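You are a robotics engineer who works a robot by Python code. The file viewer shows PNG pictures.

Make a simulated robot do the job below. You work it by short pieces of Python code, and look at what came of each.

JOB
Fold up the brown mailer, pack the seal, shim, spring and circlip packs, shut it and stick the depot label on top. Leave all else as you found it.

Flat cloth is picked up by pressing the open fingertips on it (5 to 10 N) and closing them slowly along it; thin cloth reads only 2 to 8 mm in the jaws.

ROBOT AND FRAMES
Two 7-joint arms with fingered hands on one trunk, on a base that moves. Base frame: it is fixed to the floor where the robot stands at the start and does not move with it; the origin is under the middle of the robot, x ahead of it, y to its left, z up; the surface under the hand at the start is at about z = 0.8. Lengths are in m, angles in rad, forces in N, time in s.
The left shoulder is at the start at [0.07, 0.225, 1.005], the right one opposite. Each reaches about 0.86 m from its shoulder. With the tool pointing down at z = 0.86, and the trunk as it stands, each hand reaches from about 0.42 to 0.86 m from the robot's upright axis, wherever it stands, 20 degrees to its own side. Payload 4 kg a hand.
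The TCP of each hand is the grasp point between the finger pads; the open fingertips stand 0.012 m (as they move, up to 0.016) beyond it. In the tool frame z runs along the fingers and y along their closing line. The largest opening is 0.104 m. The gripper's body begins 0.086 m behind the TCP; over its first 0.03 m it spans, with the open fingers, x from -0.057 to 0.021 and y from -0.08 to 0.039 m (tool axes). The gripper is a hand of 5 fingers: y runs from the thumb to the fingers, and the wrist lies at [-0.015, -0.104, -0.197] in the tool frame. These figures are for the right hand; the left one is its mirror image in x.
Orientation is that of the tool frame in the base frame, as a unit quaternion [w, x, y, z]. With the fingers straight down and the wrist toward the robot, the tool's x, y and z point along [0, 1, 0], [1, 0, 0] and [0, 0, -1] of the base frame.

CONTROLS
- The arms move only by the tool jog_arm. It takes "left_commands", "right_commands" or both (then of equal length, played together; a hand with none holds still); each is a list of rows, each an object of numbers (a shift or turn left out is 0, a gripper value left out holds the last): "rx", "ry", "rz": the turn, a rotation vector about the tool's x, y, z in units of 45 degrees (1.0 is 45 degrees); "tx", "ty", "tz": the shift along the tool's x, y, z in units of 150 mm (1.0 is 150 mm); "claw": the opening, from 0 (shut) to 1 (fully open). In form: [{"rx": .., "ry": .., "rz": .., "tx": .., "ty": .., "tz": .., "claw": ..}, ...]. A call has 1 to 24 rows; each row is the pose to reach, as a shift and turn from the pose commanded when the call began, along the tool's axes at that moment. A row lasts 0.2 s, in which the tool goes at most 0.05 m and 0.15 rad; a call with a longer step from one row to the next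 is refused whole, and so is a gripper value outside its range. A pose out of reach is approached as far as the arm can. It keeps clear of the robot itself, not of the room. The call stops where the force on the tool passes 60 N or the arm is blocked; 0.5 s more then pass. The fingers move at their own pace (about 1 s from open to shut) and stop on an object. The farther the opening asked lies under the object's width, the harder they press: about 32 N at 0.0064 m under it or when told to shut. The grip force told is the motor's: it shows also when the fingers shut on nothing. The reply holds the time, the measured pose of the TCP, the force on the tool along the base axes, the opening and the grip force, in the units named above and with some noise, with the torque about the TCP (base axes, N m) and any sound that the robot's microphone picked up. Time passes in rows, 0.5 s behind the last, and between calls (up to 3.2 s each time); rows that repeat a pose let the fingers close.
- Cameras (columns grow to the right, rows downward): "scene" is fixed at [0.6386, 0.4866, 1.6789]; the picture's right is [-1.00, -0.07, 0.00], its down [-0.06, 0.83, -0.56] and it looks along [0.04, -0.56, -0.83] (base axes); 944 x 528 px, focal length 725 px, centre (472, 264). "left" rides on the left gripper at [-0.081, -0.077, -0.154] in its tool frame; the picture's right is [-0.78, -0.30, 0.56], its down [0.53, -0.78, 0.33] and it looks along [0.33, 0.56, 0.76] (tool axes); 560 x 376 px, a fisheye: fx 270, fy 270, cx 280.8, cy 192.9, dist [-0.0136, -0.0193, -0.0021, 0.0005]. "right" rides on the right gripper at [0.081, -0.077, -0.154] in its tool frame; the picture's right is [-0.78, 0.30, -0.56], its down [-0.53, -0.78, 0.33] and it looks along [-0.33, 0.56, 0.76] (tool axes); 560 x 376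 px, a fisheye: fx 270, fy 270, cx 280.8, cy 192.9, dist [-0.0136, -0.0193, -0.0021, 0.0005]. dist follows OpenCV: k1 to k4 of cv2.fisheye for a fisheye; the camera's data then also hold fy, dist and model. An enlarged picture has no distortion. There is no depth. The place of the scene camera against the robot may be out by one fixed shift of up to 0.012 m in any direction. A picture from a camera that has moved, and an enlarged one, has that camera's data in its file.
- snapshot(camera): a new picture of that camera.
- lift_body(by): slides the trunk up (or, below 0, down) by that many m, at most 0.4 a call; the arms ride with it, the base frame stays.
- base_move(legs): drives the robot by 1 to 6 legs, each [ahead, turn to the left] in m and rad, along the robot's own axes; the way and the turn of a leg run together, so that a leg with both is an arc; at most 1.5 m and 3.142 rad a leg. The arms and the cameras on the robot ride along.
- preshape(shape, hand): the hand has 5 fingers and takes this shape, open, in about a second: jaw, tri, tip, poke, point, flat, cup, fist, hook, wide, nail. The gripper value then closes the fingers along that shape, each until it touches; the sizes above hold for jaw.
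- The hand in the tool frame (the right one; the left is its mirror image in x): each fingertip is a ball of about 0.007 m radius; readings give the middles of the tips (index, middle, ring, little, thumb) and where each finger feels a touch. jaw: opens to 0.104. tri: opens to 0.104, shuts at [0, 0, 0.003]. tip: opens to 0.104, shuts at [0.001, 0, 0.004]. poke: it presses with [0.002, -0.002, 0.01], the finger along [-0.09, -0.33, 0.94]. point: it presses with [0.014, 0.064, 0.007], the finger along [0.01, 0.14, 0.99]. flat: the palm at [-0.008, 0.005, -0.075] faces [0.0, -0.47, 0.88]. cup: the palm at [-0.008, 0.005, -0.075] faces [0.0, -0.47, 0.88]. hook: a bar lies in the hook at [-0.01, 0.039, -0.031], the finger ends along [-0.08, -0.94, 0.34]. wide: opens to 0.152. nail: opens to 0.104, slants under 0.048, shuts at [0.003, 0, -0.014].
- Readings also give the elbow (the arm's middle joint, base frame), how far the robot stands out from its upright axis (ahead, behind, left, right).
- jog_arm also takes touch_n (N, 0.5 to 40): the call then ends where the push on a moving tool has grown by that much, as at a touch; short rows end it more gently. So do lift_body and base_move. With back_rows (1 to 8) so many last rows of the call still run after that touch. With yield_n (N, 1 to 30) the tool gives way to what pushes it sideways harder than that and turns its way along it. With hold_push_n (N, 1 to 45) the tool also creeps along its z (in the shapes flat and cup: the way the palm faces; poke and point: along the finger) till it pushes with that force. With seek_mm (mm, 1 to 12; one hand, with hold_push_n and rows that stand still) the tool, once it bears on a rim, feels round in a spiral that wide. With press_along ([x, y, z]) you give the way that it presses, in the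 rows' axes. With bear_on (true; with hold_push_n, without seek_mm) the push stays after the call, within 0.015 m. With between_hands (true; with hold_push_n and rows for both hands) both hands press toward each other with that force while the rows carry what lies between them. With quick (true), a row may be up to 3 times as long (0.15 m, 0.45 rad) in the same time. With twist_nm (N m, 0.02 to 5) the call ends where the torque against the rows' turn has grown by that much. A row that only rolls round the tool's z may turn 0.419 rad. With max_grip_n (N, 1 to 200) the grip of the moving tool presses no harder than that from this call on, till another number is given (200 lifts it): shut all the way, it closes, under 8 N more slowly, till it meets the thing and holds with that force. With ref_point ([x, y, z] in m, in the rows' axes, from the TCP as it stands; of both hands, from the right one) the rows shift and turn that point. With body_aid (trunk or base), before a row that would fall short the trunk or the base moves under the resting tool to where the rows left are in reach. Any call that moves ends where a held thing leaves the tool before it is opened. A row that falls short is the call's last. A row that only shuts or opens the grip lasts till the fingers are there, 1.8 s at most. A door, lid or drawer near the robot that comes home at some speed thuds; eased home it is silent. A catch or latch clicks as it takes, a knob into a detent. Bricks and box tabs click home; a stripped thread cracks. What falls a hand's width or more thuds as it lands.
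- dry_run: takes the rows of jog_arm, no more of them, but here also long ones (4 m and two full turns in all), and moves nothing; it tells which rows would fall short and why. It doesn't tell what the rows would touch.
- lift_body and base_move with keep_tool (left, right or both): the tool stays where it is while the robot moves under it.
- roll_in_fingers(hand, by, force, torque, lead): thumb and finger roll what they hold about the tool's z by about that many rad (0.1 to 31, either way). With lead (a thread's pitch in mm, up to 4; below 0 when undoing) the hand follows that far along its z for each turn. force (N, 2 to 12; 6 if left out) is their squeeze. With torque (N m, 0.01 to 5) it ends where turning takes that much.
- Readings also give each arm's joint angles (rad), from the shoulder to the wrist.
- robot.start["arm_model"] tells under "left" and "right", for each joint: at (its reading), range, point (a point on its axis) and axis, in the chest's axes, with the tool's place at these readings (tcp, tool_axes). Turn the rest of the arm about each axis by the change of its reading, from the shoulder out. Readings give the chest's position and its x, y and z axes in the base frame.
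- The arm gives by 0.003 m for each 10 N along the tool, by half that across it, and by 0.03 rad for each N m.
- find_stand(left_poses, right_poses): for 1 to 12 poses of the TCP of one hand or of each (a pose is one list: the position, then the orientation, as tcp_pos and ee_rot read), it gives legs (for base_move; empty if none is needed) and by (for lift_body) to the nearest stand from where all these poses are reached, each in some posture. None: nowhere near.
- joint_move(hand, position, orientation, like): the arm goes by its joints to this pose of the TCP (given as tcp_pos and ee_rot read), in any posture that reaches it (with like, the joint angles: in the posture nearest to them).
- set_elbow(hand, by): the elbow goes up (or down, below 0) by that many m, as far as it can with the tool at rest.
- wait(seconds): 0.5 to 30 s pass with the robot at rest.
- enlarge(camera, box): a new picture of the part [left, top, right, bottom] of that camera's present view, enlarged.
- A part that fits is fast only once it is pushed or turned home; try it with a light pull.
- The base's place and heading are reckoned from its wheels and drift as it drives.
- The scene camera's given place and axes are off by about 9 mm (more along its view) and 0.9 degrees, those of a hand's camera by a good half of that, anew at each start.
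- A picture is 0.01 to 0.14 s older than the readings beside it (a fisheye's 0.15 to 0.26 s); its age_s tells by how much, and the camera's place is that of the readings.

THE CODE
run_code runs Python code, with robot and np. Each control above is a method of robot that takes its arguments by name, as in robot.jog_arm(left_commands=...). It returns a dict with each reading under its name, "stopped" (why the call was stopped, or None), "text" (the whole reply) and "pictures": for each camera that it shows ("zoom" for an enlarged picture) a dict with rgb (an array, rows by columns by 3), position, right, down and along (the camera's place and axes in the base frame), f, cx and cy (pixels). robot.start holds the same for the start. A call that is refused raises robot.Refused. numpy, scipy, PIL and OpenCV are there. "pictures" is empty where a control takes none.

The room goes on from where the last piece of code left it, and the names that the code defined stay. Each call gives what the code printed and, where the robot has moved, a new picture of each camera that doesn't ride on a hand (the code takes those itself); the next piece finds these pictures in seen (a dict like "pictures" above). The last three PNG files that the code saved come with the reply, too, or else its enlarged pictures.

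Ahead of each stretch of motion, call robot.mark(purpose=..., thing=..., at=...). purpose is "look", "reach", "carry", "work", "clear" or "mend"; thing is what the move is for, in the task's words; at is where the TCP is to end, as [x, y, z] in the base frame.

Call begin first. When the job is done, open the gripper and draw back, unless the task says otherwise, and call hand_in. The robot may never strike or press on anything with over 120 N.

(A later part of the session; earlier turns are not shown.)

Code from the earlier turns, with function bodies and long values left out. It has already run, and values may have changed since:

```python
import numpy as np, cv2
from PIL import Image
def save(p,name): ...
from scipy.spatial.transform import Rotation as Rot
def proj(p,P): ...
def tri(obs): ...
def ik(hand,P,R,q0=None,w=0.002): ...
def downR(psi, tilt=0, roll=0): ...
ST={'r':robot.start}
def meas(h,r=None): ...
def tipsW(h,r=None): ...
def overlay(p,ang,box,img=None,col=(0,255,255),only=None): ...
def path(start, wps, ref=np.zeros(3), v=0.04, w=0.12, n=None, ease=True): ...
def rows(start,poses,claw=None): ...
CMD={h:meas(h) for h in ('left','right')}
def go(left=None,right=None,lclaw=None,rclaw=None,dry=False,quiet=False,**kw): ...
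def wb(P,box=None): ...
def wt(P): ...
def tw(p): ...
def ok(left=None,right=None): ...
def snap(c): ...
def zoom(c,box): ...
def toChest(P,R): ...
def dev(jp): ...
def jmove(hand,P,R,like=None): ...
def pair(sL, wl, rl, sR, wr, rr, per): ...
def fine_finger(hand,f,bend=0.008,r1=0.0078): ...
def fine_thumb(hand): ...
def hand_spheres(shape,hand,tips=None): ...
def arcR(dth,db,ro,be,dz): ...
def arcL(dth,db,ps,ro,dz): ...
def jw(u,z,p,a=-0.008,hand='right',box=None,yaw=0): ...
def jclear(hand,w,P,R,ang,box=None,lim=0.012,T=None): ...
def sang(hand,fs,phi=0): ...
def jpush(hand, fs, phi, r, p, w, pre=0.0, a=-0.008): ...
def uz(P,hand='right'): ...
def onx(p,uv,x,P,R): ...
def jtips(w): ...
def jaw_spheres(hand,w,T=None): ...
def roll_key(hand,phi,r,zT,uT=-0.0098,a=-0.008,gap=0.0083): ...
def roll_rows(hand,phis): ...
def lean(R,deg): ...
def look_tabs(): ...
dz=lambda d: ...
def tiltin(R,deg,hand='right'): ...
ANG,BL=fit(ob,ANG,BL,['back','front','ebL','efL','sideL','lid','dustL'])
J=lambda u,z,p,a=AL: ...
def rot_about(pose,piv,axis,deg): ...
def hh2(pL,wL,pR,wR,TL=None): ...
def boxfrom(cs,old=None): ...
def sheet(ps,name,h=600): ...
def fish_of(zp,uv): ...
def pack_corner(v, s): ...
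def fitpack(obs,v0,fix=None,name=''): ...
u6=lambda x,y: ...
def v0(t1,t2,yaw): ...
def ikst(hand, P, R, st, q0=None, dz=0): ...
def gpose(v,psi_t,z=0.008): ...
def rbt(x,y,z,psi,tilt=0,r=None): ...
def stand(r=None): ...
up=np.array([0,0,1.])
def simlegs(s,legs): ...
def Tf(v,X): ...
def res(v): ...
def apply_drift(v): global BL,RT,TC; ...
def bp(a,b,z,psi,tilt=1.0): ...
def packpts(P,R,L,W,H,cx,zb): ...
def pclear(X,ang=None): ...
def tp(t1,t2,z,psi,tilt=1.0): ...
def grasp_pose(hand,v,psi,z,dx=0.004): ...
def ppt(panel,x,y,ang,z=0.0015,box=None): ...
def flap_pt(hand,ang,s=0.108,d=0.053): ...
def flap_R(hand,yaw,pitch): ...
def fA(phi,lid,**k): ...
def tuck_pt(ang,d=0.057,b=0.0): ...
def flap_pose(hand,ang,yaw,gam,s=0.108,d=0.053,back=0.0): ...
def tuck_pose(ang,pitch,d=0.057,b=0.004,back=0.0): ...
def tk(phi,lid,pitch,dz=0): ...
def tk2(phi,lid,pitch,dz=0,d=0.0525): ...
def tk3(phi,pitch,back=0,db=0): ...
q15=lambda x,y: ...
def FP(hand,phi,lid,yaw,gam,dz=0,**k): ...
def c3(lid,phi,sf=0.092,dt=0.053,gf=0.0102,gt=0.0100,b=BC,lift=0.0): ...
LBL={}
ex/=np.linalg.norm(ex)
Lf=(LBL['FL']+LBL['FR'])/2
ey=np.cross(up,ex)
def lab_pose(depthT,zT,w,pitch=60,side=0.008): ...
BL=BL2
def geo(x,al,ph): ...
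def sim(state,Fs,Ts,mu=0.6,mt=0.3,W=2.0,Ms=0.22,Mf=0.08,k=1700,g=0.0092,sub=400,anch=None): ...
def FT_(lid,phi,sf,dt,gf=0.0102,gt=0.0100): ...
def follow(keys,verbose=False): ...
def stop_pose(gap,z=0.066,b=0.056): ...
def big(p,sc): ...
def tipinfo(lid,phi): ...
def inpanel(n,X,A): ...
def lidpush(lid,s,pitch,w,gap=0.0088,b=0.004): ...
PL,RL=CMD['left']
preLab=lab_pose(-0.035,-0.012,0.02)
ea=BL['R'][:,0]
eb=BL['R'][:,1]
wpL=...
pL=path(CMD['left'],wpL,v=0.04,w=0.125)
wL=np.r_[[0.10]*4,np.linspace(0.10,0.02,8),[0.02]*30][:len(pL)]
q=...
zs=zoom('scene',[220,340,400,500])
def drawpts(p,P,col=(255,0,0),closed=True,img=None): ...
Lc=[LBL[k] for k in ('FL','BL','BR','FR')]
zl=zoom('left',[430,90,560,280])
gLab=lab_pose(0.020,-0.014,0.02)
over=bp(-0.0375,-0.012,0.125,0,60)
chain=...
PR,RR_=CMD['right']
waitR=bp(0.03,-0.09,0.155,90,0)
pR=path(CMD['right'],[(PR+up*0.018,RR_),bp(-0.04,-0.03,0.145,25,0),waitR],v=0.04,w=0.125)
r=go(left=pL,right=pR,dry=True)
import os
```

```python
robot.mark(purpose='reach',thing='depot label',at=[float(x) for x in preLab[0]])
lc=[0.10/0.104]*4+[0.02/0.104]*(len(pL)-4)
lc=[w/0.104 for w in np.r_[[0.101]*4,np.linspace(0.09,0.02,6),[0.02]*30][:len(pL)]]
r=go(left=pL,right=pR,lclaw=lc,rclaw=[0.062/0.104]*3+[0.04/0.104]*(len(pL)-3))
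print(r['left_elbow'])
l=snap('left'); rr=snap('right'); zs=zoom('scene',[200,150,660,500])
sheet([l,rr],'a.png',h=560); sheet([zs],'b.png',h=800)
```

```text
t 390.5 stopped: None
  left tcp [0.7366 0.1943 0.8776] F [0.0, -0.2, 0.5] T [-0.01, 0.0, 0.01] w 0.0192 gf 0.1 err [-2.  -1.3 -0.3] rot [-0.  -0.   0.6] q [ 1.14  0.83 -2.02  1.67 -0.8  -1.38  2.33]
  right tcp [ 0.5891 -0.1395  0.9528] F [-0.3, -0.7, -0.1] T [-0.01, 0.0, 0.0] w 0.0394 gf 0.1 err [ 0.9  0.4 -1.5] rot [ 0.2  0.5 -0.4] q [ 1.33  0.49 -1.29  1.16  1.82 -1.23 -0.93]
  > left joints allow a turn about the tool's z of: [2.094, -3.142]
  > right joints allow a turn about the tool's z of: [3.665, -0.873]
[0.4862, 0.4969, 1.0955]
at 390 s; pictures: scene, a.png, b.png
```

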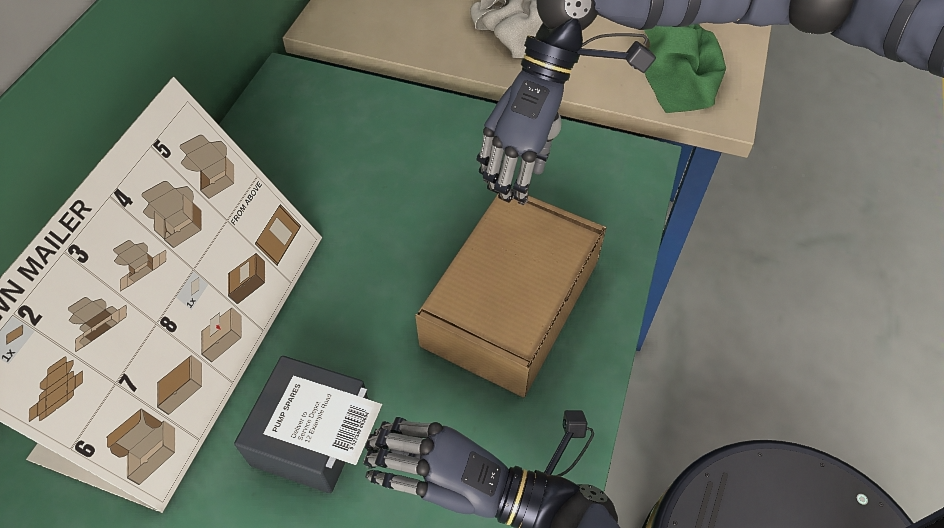

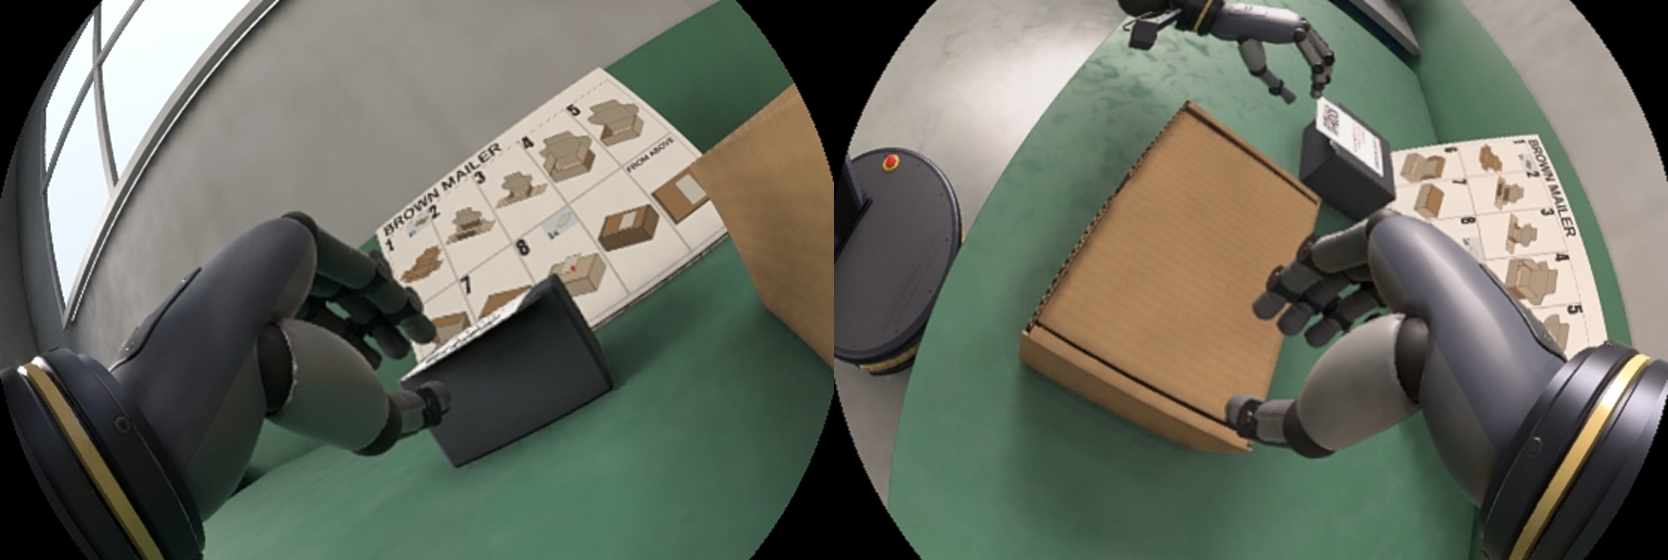

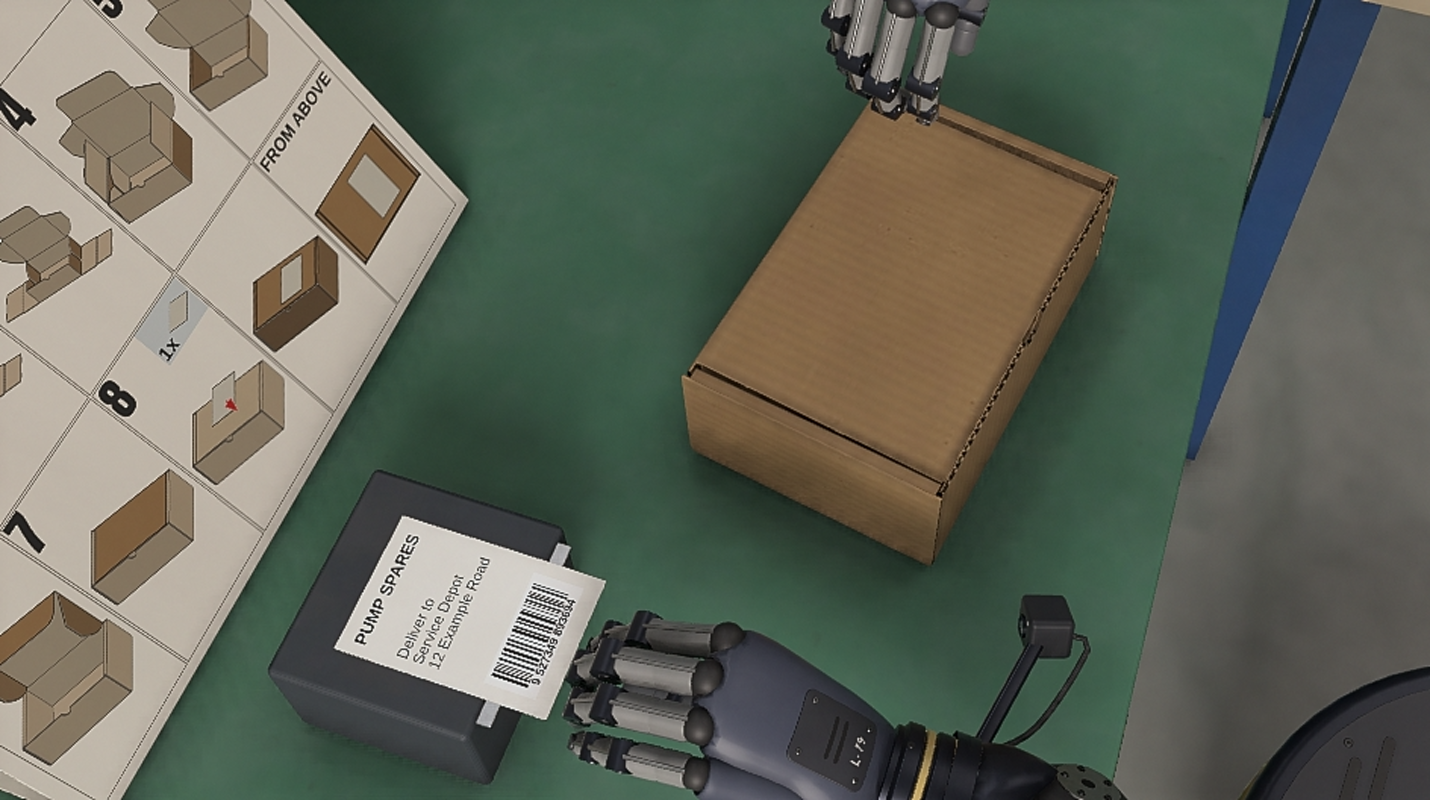

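```python
zl=zoom('left',[240,160,420,320]); zr=zoom('right',[255,20,385,150]); zs=zoom('scene',[400,180,640,410])
Image.fromarray(cv2.resize(drawpts(zl,Lc),None,fx=2,fy=2,interpolation=cv2.INTER_CUBIC)).save('a.png')
Image.fromarray(cv2.resize(drawpts(zr,Lc),None,fx=2,fy=2,interpolation=cv2.INTER_CUBIC)).save('b.png')
Image.fromarray(cv2.resize(overlay(zs,{**ANG,'lid':90},BL,only=['lid','sideL','front']),None,fx=2,fy=2,interpolation=cv2.INTER_CUBIC)).save('c.png')
print(proj(zl,tipsW('left'))*2, proj(zr,tipsW('left'))*2)
print([( (x-Lf)@ex,(x-Lf)@ey,(x-Lf)[2]) for x in tipsW('left').round(4)])
```

```text
[[270.5788 399.6915]
 [172.8661 460.024 ]
 [ 77.6636 504.1241]
 [-64.8868 522.3205]
 [309.633  645.048 ]] [[531.3892 489.947 ]
 [535.1645 446.9327]
 [537.7559 399.9157]
 [535.0307 315.1623]
 [407.8772 514.8482]]
[(np.float64(-0.018231773857234283), np.float64(-0.00019116709986378159), np.float64(0.016919267994527587)), (np.float64(-0.01853807914108381), np.float64(0.0172695366967501), np.float64(0.017219267994527554)), (np.float64(-0.020737007830183868), np.float64(0.032955986665441306), np.float64(0.019319267994527545)), (np.float64(-0.03076692610301109), np.float64(0.04842889005945264), np.float64(0.028019267994527586)), (np.float64(-0.036423319644535025), np.float64(0.005839393559688693), np.float64(-0.011580732005472494))]
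at 390 s; pictures: a.png, b.png, c.png
```

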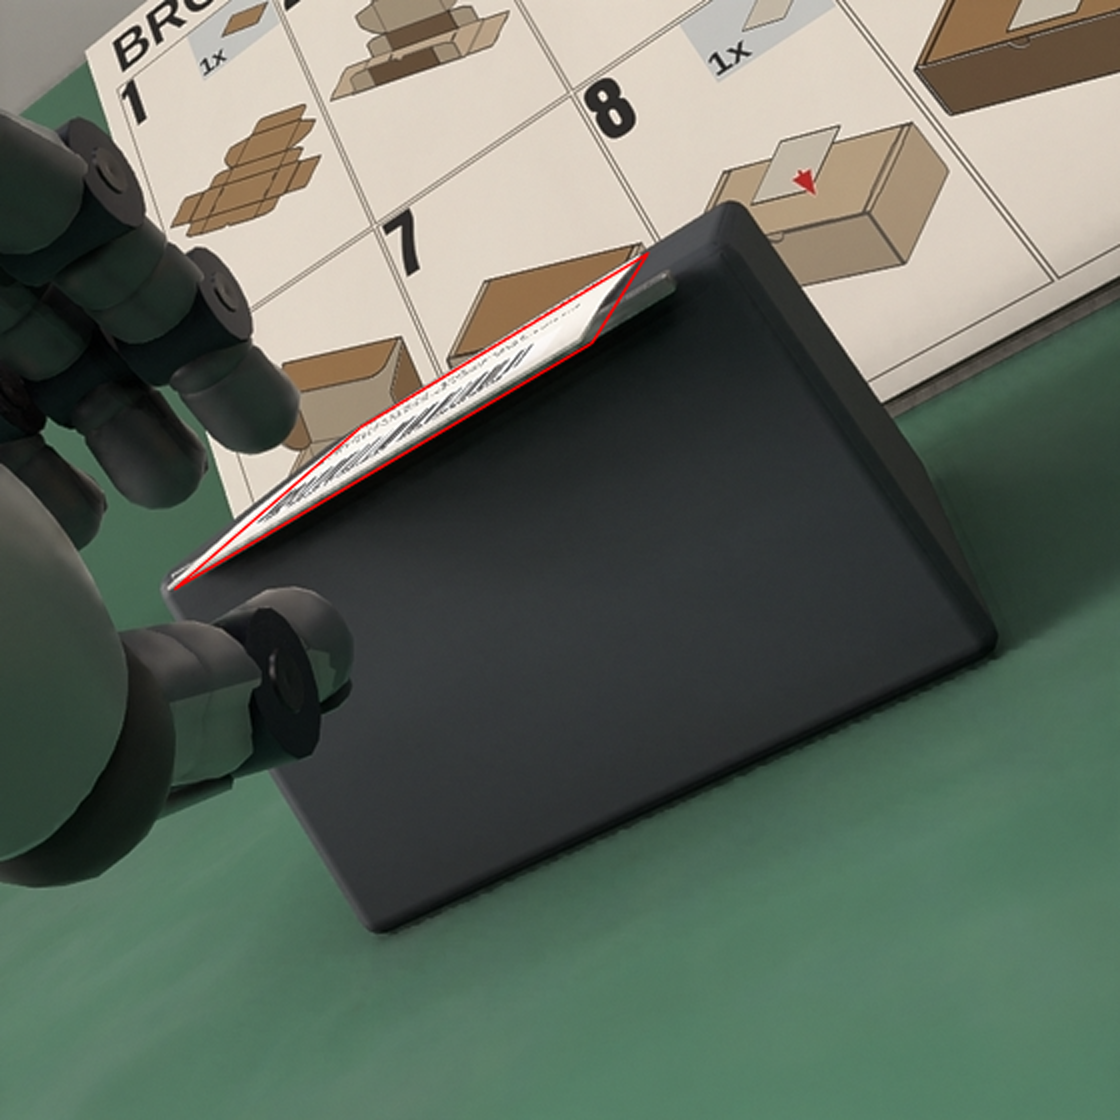

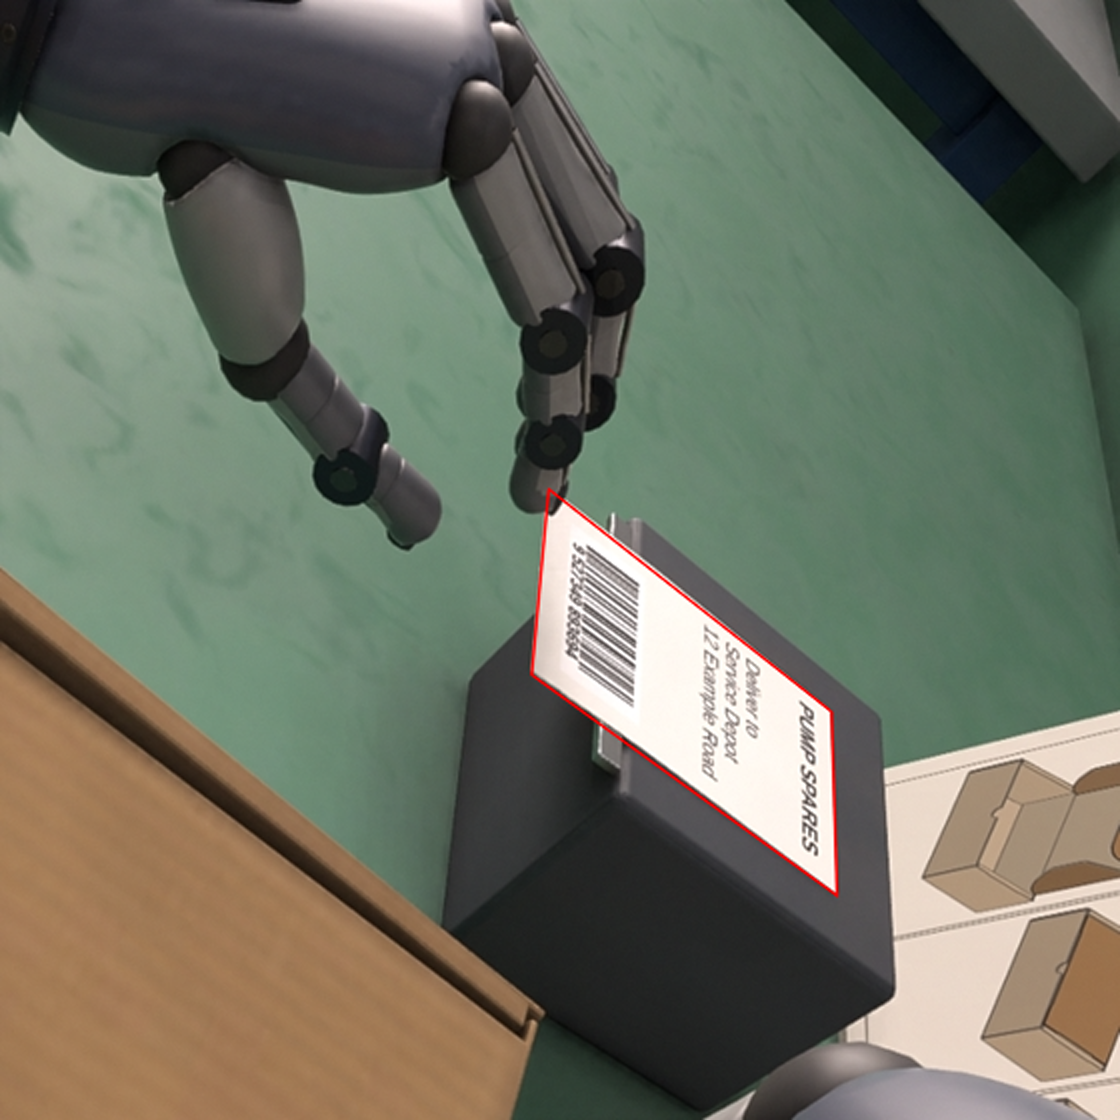

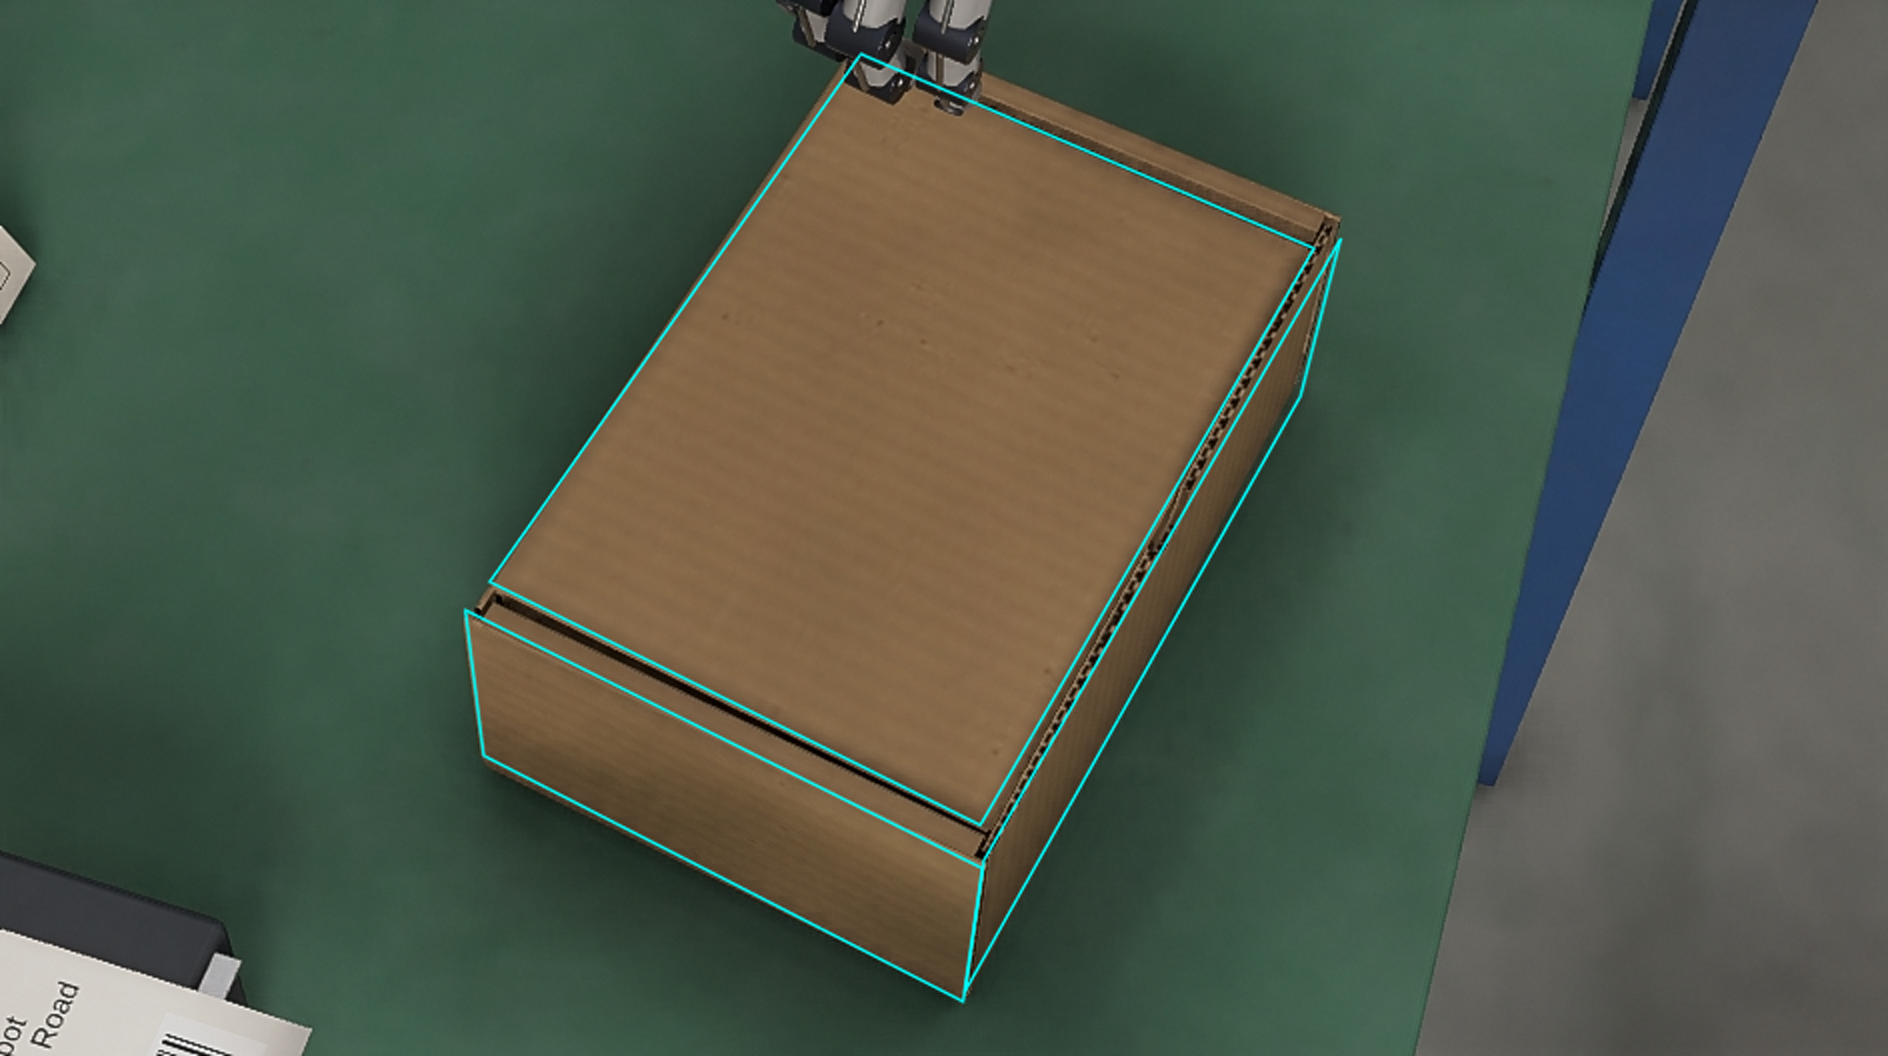

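```python
gLab=lab_pose(0.016,-0.0072,0.001,side=0.003)
pg=path(CMD['left'],[gLab],v=0.022)
def rel(X): return np.array([(X-Lf)@ex,(X-Lf)@ey,(X-Lf)[2]]).round(4)
for p in pg:
    T=jtips(0.02)*[-1,1,1]; print(rel(p[0]+p[1]@T[0]),rel(p[0]+p[1]@T[4]),{k:v for k,v in jclear('left',0.02,*p,ANG,lim=0.03).items() if not k.startswith('ob')})
assert ok(left=pg)
robot.mark(purpose='reach',thing='depot label',at=[float(x) for x in gLab[0]])
r=go(left=pg+[gLab,gLab],lclaw=[0.02/0.104]*(len(pg)+1)+[0.0],max_grip_n=6)
print([rel(x) for x in tipsW('left')])
zl=zoom('left',[220,150,400,310]); zr=zoom('right',[275,25,385,135])
sheet([{'rgb':drawpts(zl,Lc)},{'rgb':drawpts(zr,Lc)}],'a.png',h=900)
```

```text
[-0.0074  0.001   0.0176] [-0.026   0.007  -0.0127] {}
[ 0.0066 -0.0005  0.0165] [-0.012   0.0055 -0.0137] {}
[ 0.0207 -0.002   0.0155] [ 0.0021  0.004  -0.0147] {}
[ 0.0297 -0.003   0.0149] [ 0.0111  0.003  -0.0153] {'sideL': 'cam 28'}
t 393.1 stopped: None
  left tcp [0.7816 0.176  0.8784] F [-0.1, 0.1, 1.7] T [0.03, -0.03, 0.0] w 0.0011 gf 4.7 err [-0.  -2.4  3.9] rot [ 0.  -0.   0.4] q [ 1.17  0.75 -2.    1.5  -0.76 -1.28  2.37]
  > left_mean force: [0.2, 0.3, 1.14]
  > left_touch: [[-0.0061, 0.0029, 0.0062], [0.0109, 0.0027, 0.0063], [0.0279, 0.0009, 0.0018], -, [-0.0007, -0.0037, 0.0062]]
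  > right_mean force: [0.08, -0.05, 0.09]
  > left joints allow a turn about the tool's z of: [1.92, -3.316]
[array([ 0.0259, -0.005 ,  0.0102]), array([0.0252, 0.0117, 0.01  ]), array([0.0211, 0.028 , 0.0113]), array([0.0104, 0.044 , 0.0161]), array([ 0.0181,  0.0003, -0.0021])]
at 393 s; pictures: scene, a.png
```

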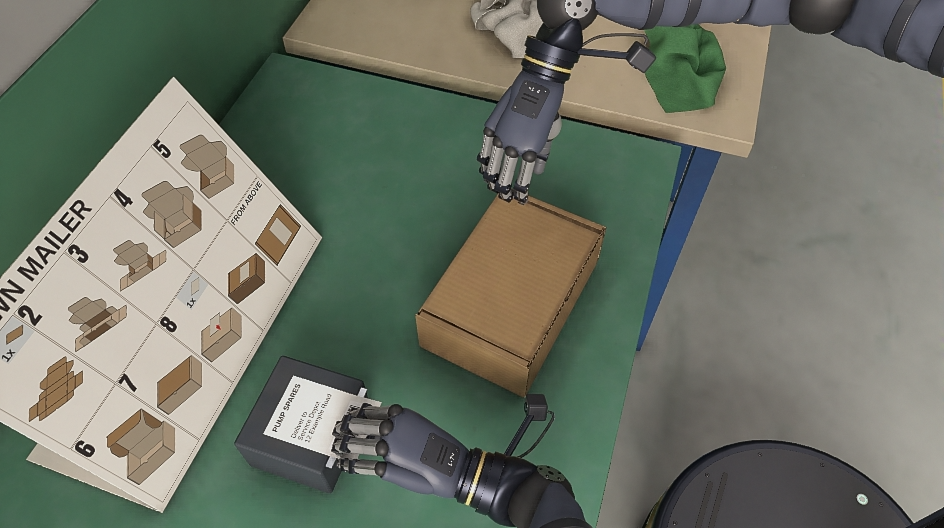

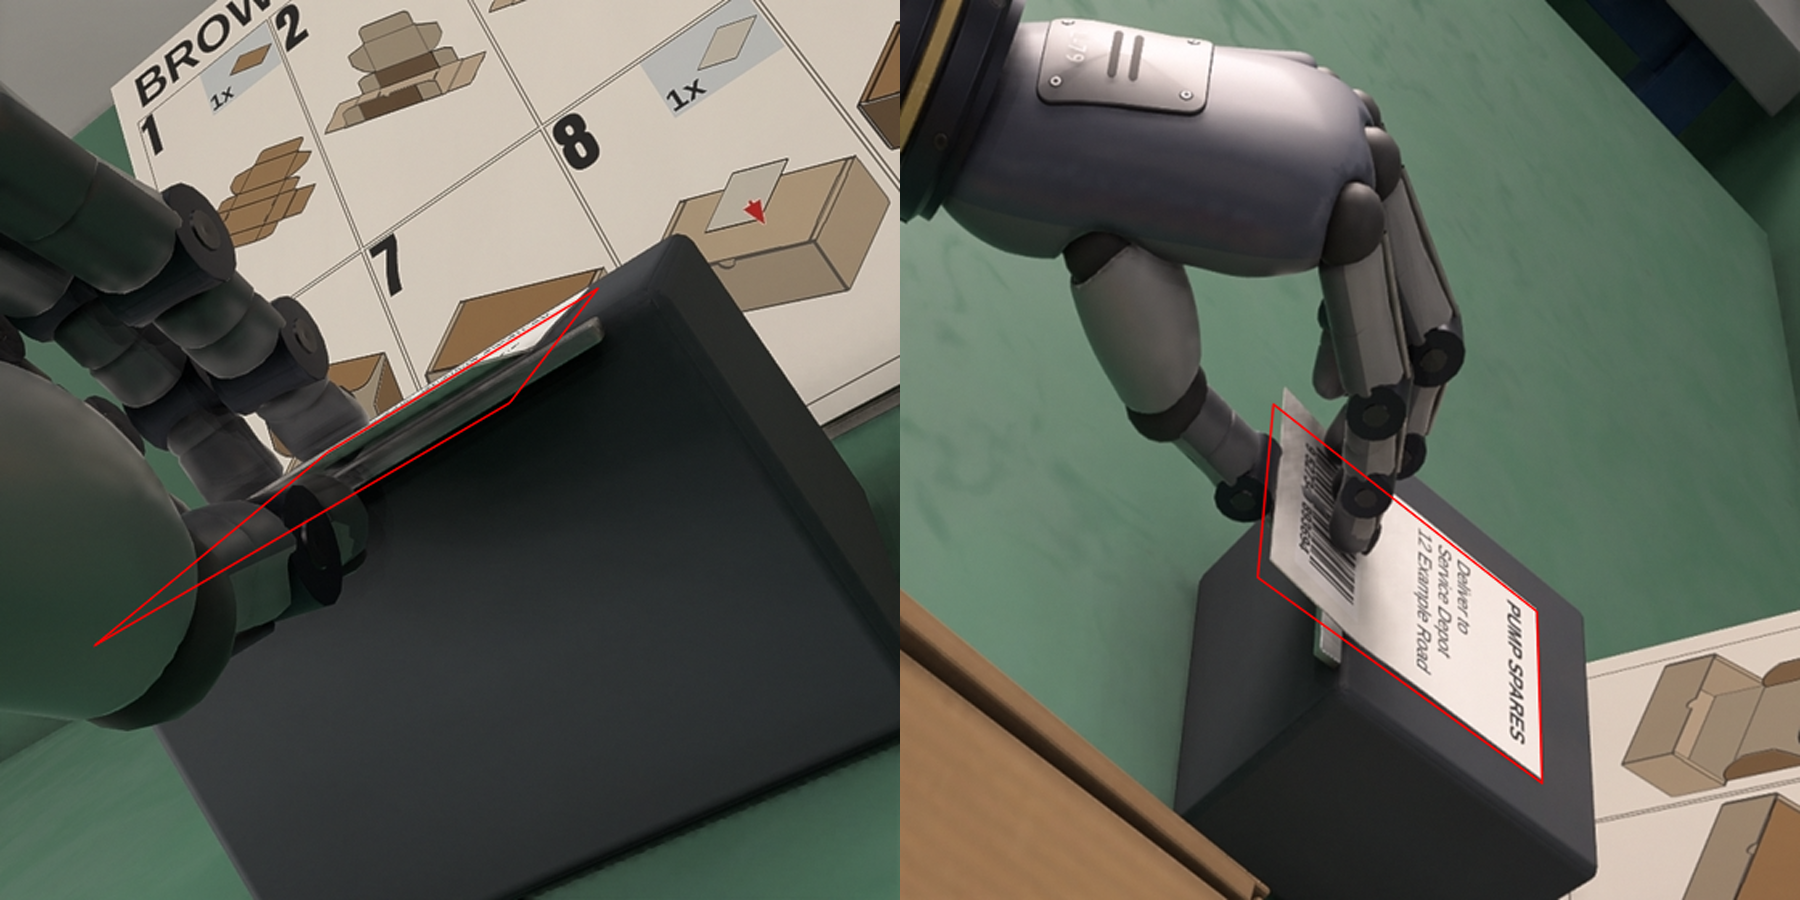

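```python
P0,R0=CMD['left']
pp=[(P0+ex*a+up*z,R0) for a,z in [(0,0.006),(0.002,0.015),(0.005,0.025),(0.008,0.035),(0.011,0.045),(0.013,0.055),(0.013,0.065)]]
assert ok(left=pp)
robot.mark(purpose='carry',thing='depot label',at=[float(x) for x in pp[-1][0]])
r=go(left=pp,touch_n=5)
print([rel(x) for x in tipsW('left')])
l=snap('left'); zr=zoom('right',[275,0,405,130]); zs=zoom('scene',[210,330,450,510])
sheet([l,zr],'a.png',h=750); sheet([zs],'b.png',h=700)
```

```text
t 396.2 stopped: None
  left tcp [0.7937 0.1746 0.9413] F [-0.8, 0.6, -0.2] T [-0.03, -0.02, 0.01] w 0.0 gf 6.0 err [-0.4 -0.3  1.8] rot [0.1 0.2 0.4] q [ 1.3   0.83 -1.97  1.64 -0.67 -1.22  2.26]
  > left_touch: [[-0.0068, -0.0002, 0.0038], [0.0112, 0.0003, 0.0031], -, -, [-0.0002, -0.0009, 0.0027]]
  > left joints allow a turn about the tool's z of: [1.745, -3.316]
[array([ 0.0362, -0.0034,  0.0708]), array([0.036 , 0.0135, 0.0713]), array([0.0318, 0.0302, 0.0728]), array([0.0213, 0.0445, 0.0775]), array([0.0298, 0.0028, 0.0624])]
at 396 s; pictures: scene, a.png, b.png
```

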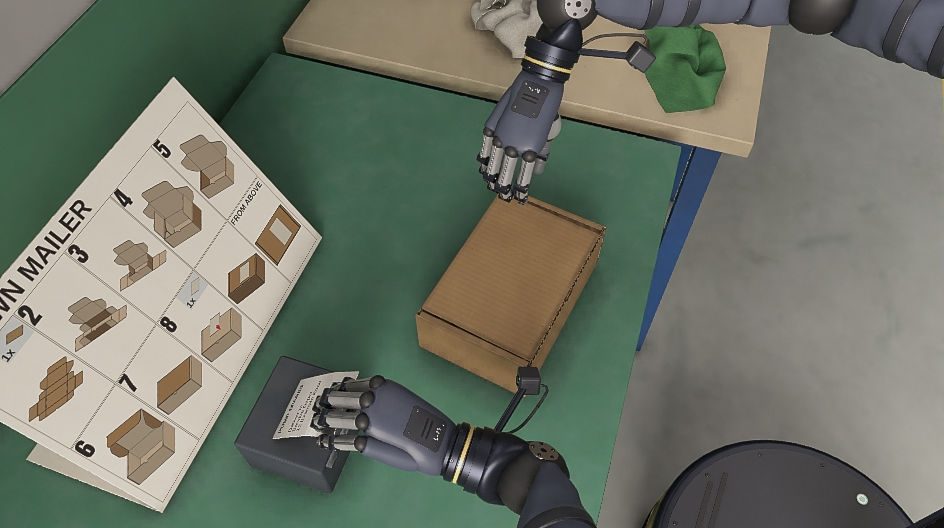

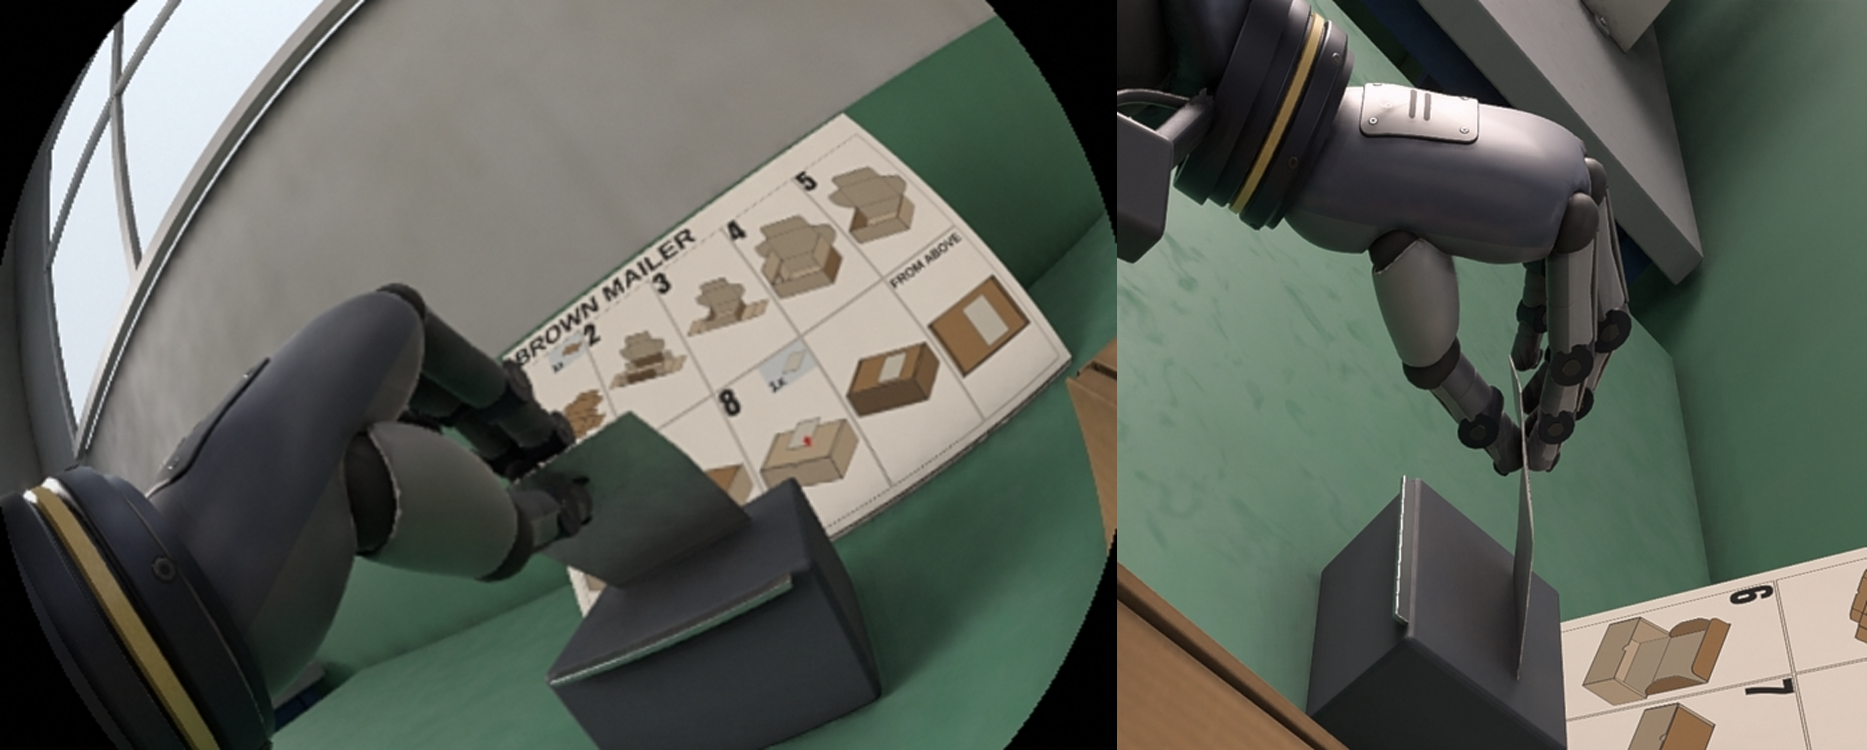

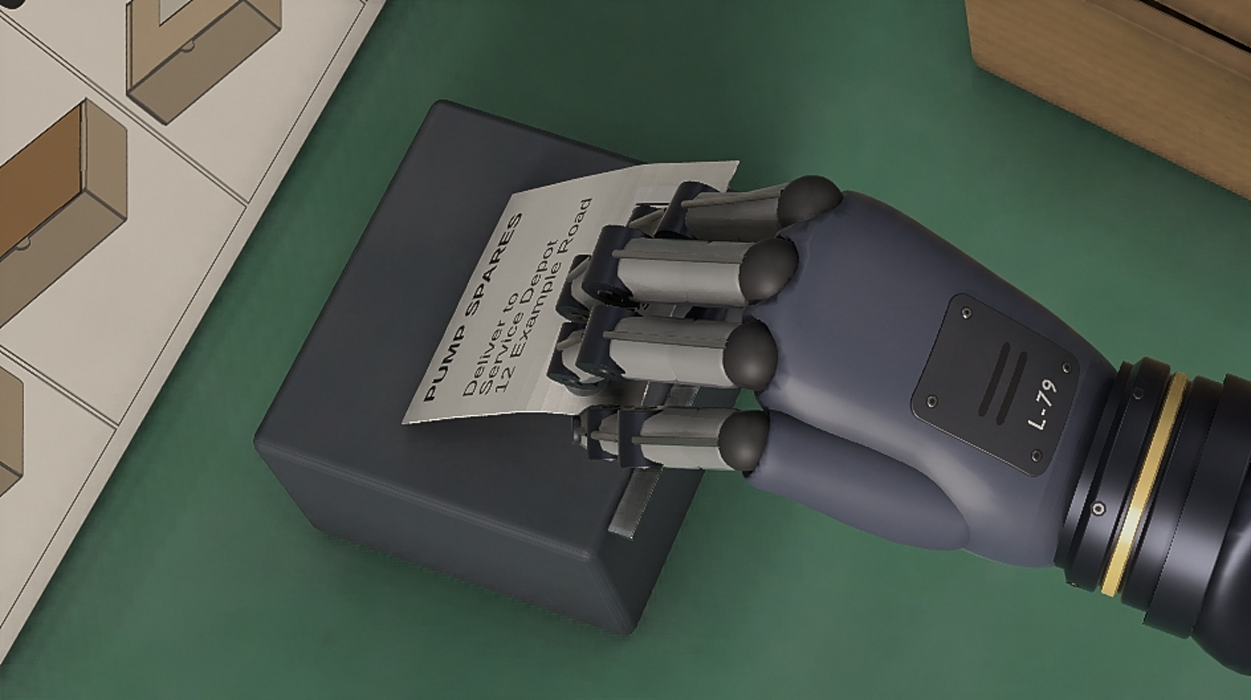

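```python
ks=528/700; kl=376/750; kr=560/750
S=lambda u,v:(zs,((u+.5)*ks-.5,(v+.5)*ks-.5)); Lm=lambda u,v:(l,((u+.5)*kl-.5,(v+.5)*kl-.5)); Rm=lambda u,v:(zr,((u-1117+.5)*kr-.5,(v+.5)*kr-.5))
LC={}
for k,o in {'BR':[S(513,194),Lm(750,519),Rm(1519,680)],'BL':[S(402,423),Lm(617,586)],'FR':[S(739,160),Lm(631,411)]}.items():
    X,e=tri(o); LC[k]=X; P,R=meas('left'); print(k,rel(X),np.round(e,4),'tool',(R.T@(X-P)).round(4))
print(np.linalg.norm(LC['BR']-LC['BL']),np.linalg.norm(LC['BR']-LC['FR']))
zb=zoom('scene',[400,180,640,410]); zrb=zoom('right',[100,40,360,320])
Image.fromarray(cv2.resize(np.asarray(zb['rgb']).astype(np.uint8),None,fx=2,fy=2,interpolation=cv2.INTER_CUBIC)).save('a.png')
Image.fromarray(cv2.resize(overlay(zrb,{**ANG,'lid':90},BL,only=['lid','sideR','front']),None,fx=2,fy=2,interpolation=cv2.INTER_CUBIC)).save('b.png')
zsheet=zoom('left',[440,110,550,220]); save(zsheet,'c.png') if False else Image.fromarray(np.asarray(zsheet['rgb']).astype(np.uint8)).resize((1000,1000),Image.BICUBIC).save('c.png')
```

```text
BR [ 0.103  -0.0348  0.003 ] [0.0007 0.0022 0.002 ] tool [-0.038  -0.0201  0.0955]
BL [0.0995 0.0419 0.0068] [0.0006 0.0006] tool [ 0.0388 -0.0183  0.091 ]
FR [ 0.0174 -0.0365  0.0788] [0.0001 0.0001] tool [-0.039   0.0023 -0.0167]
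0.07688843884612061 0.11434041544435956
at 396 s; pictures: a.png, b.png, c.png
```

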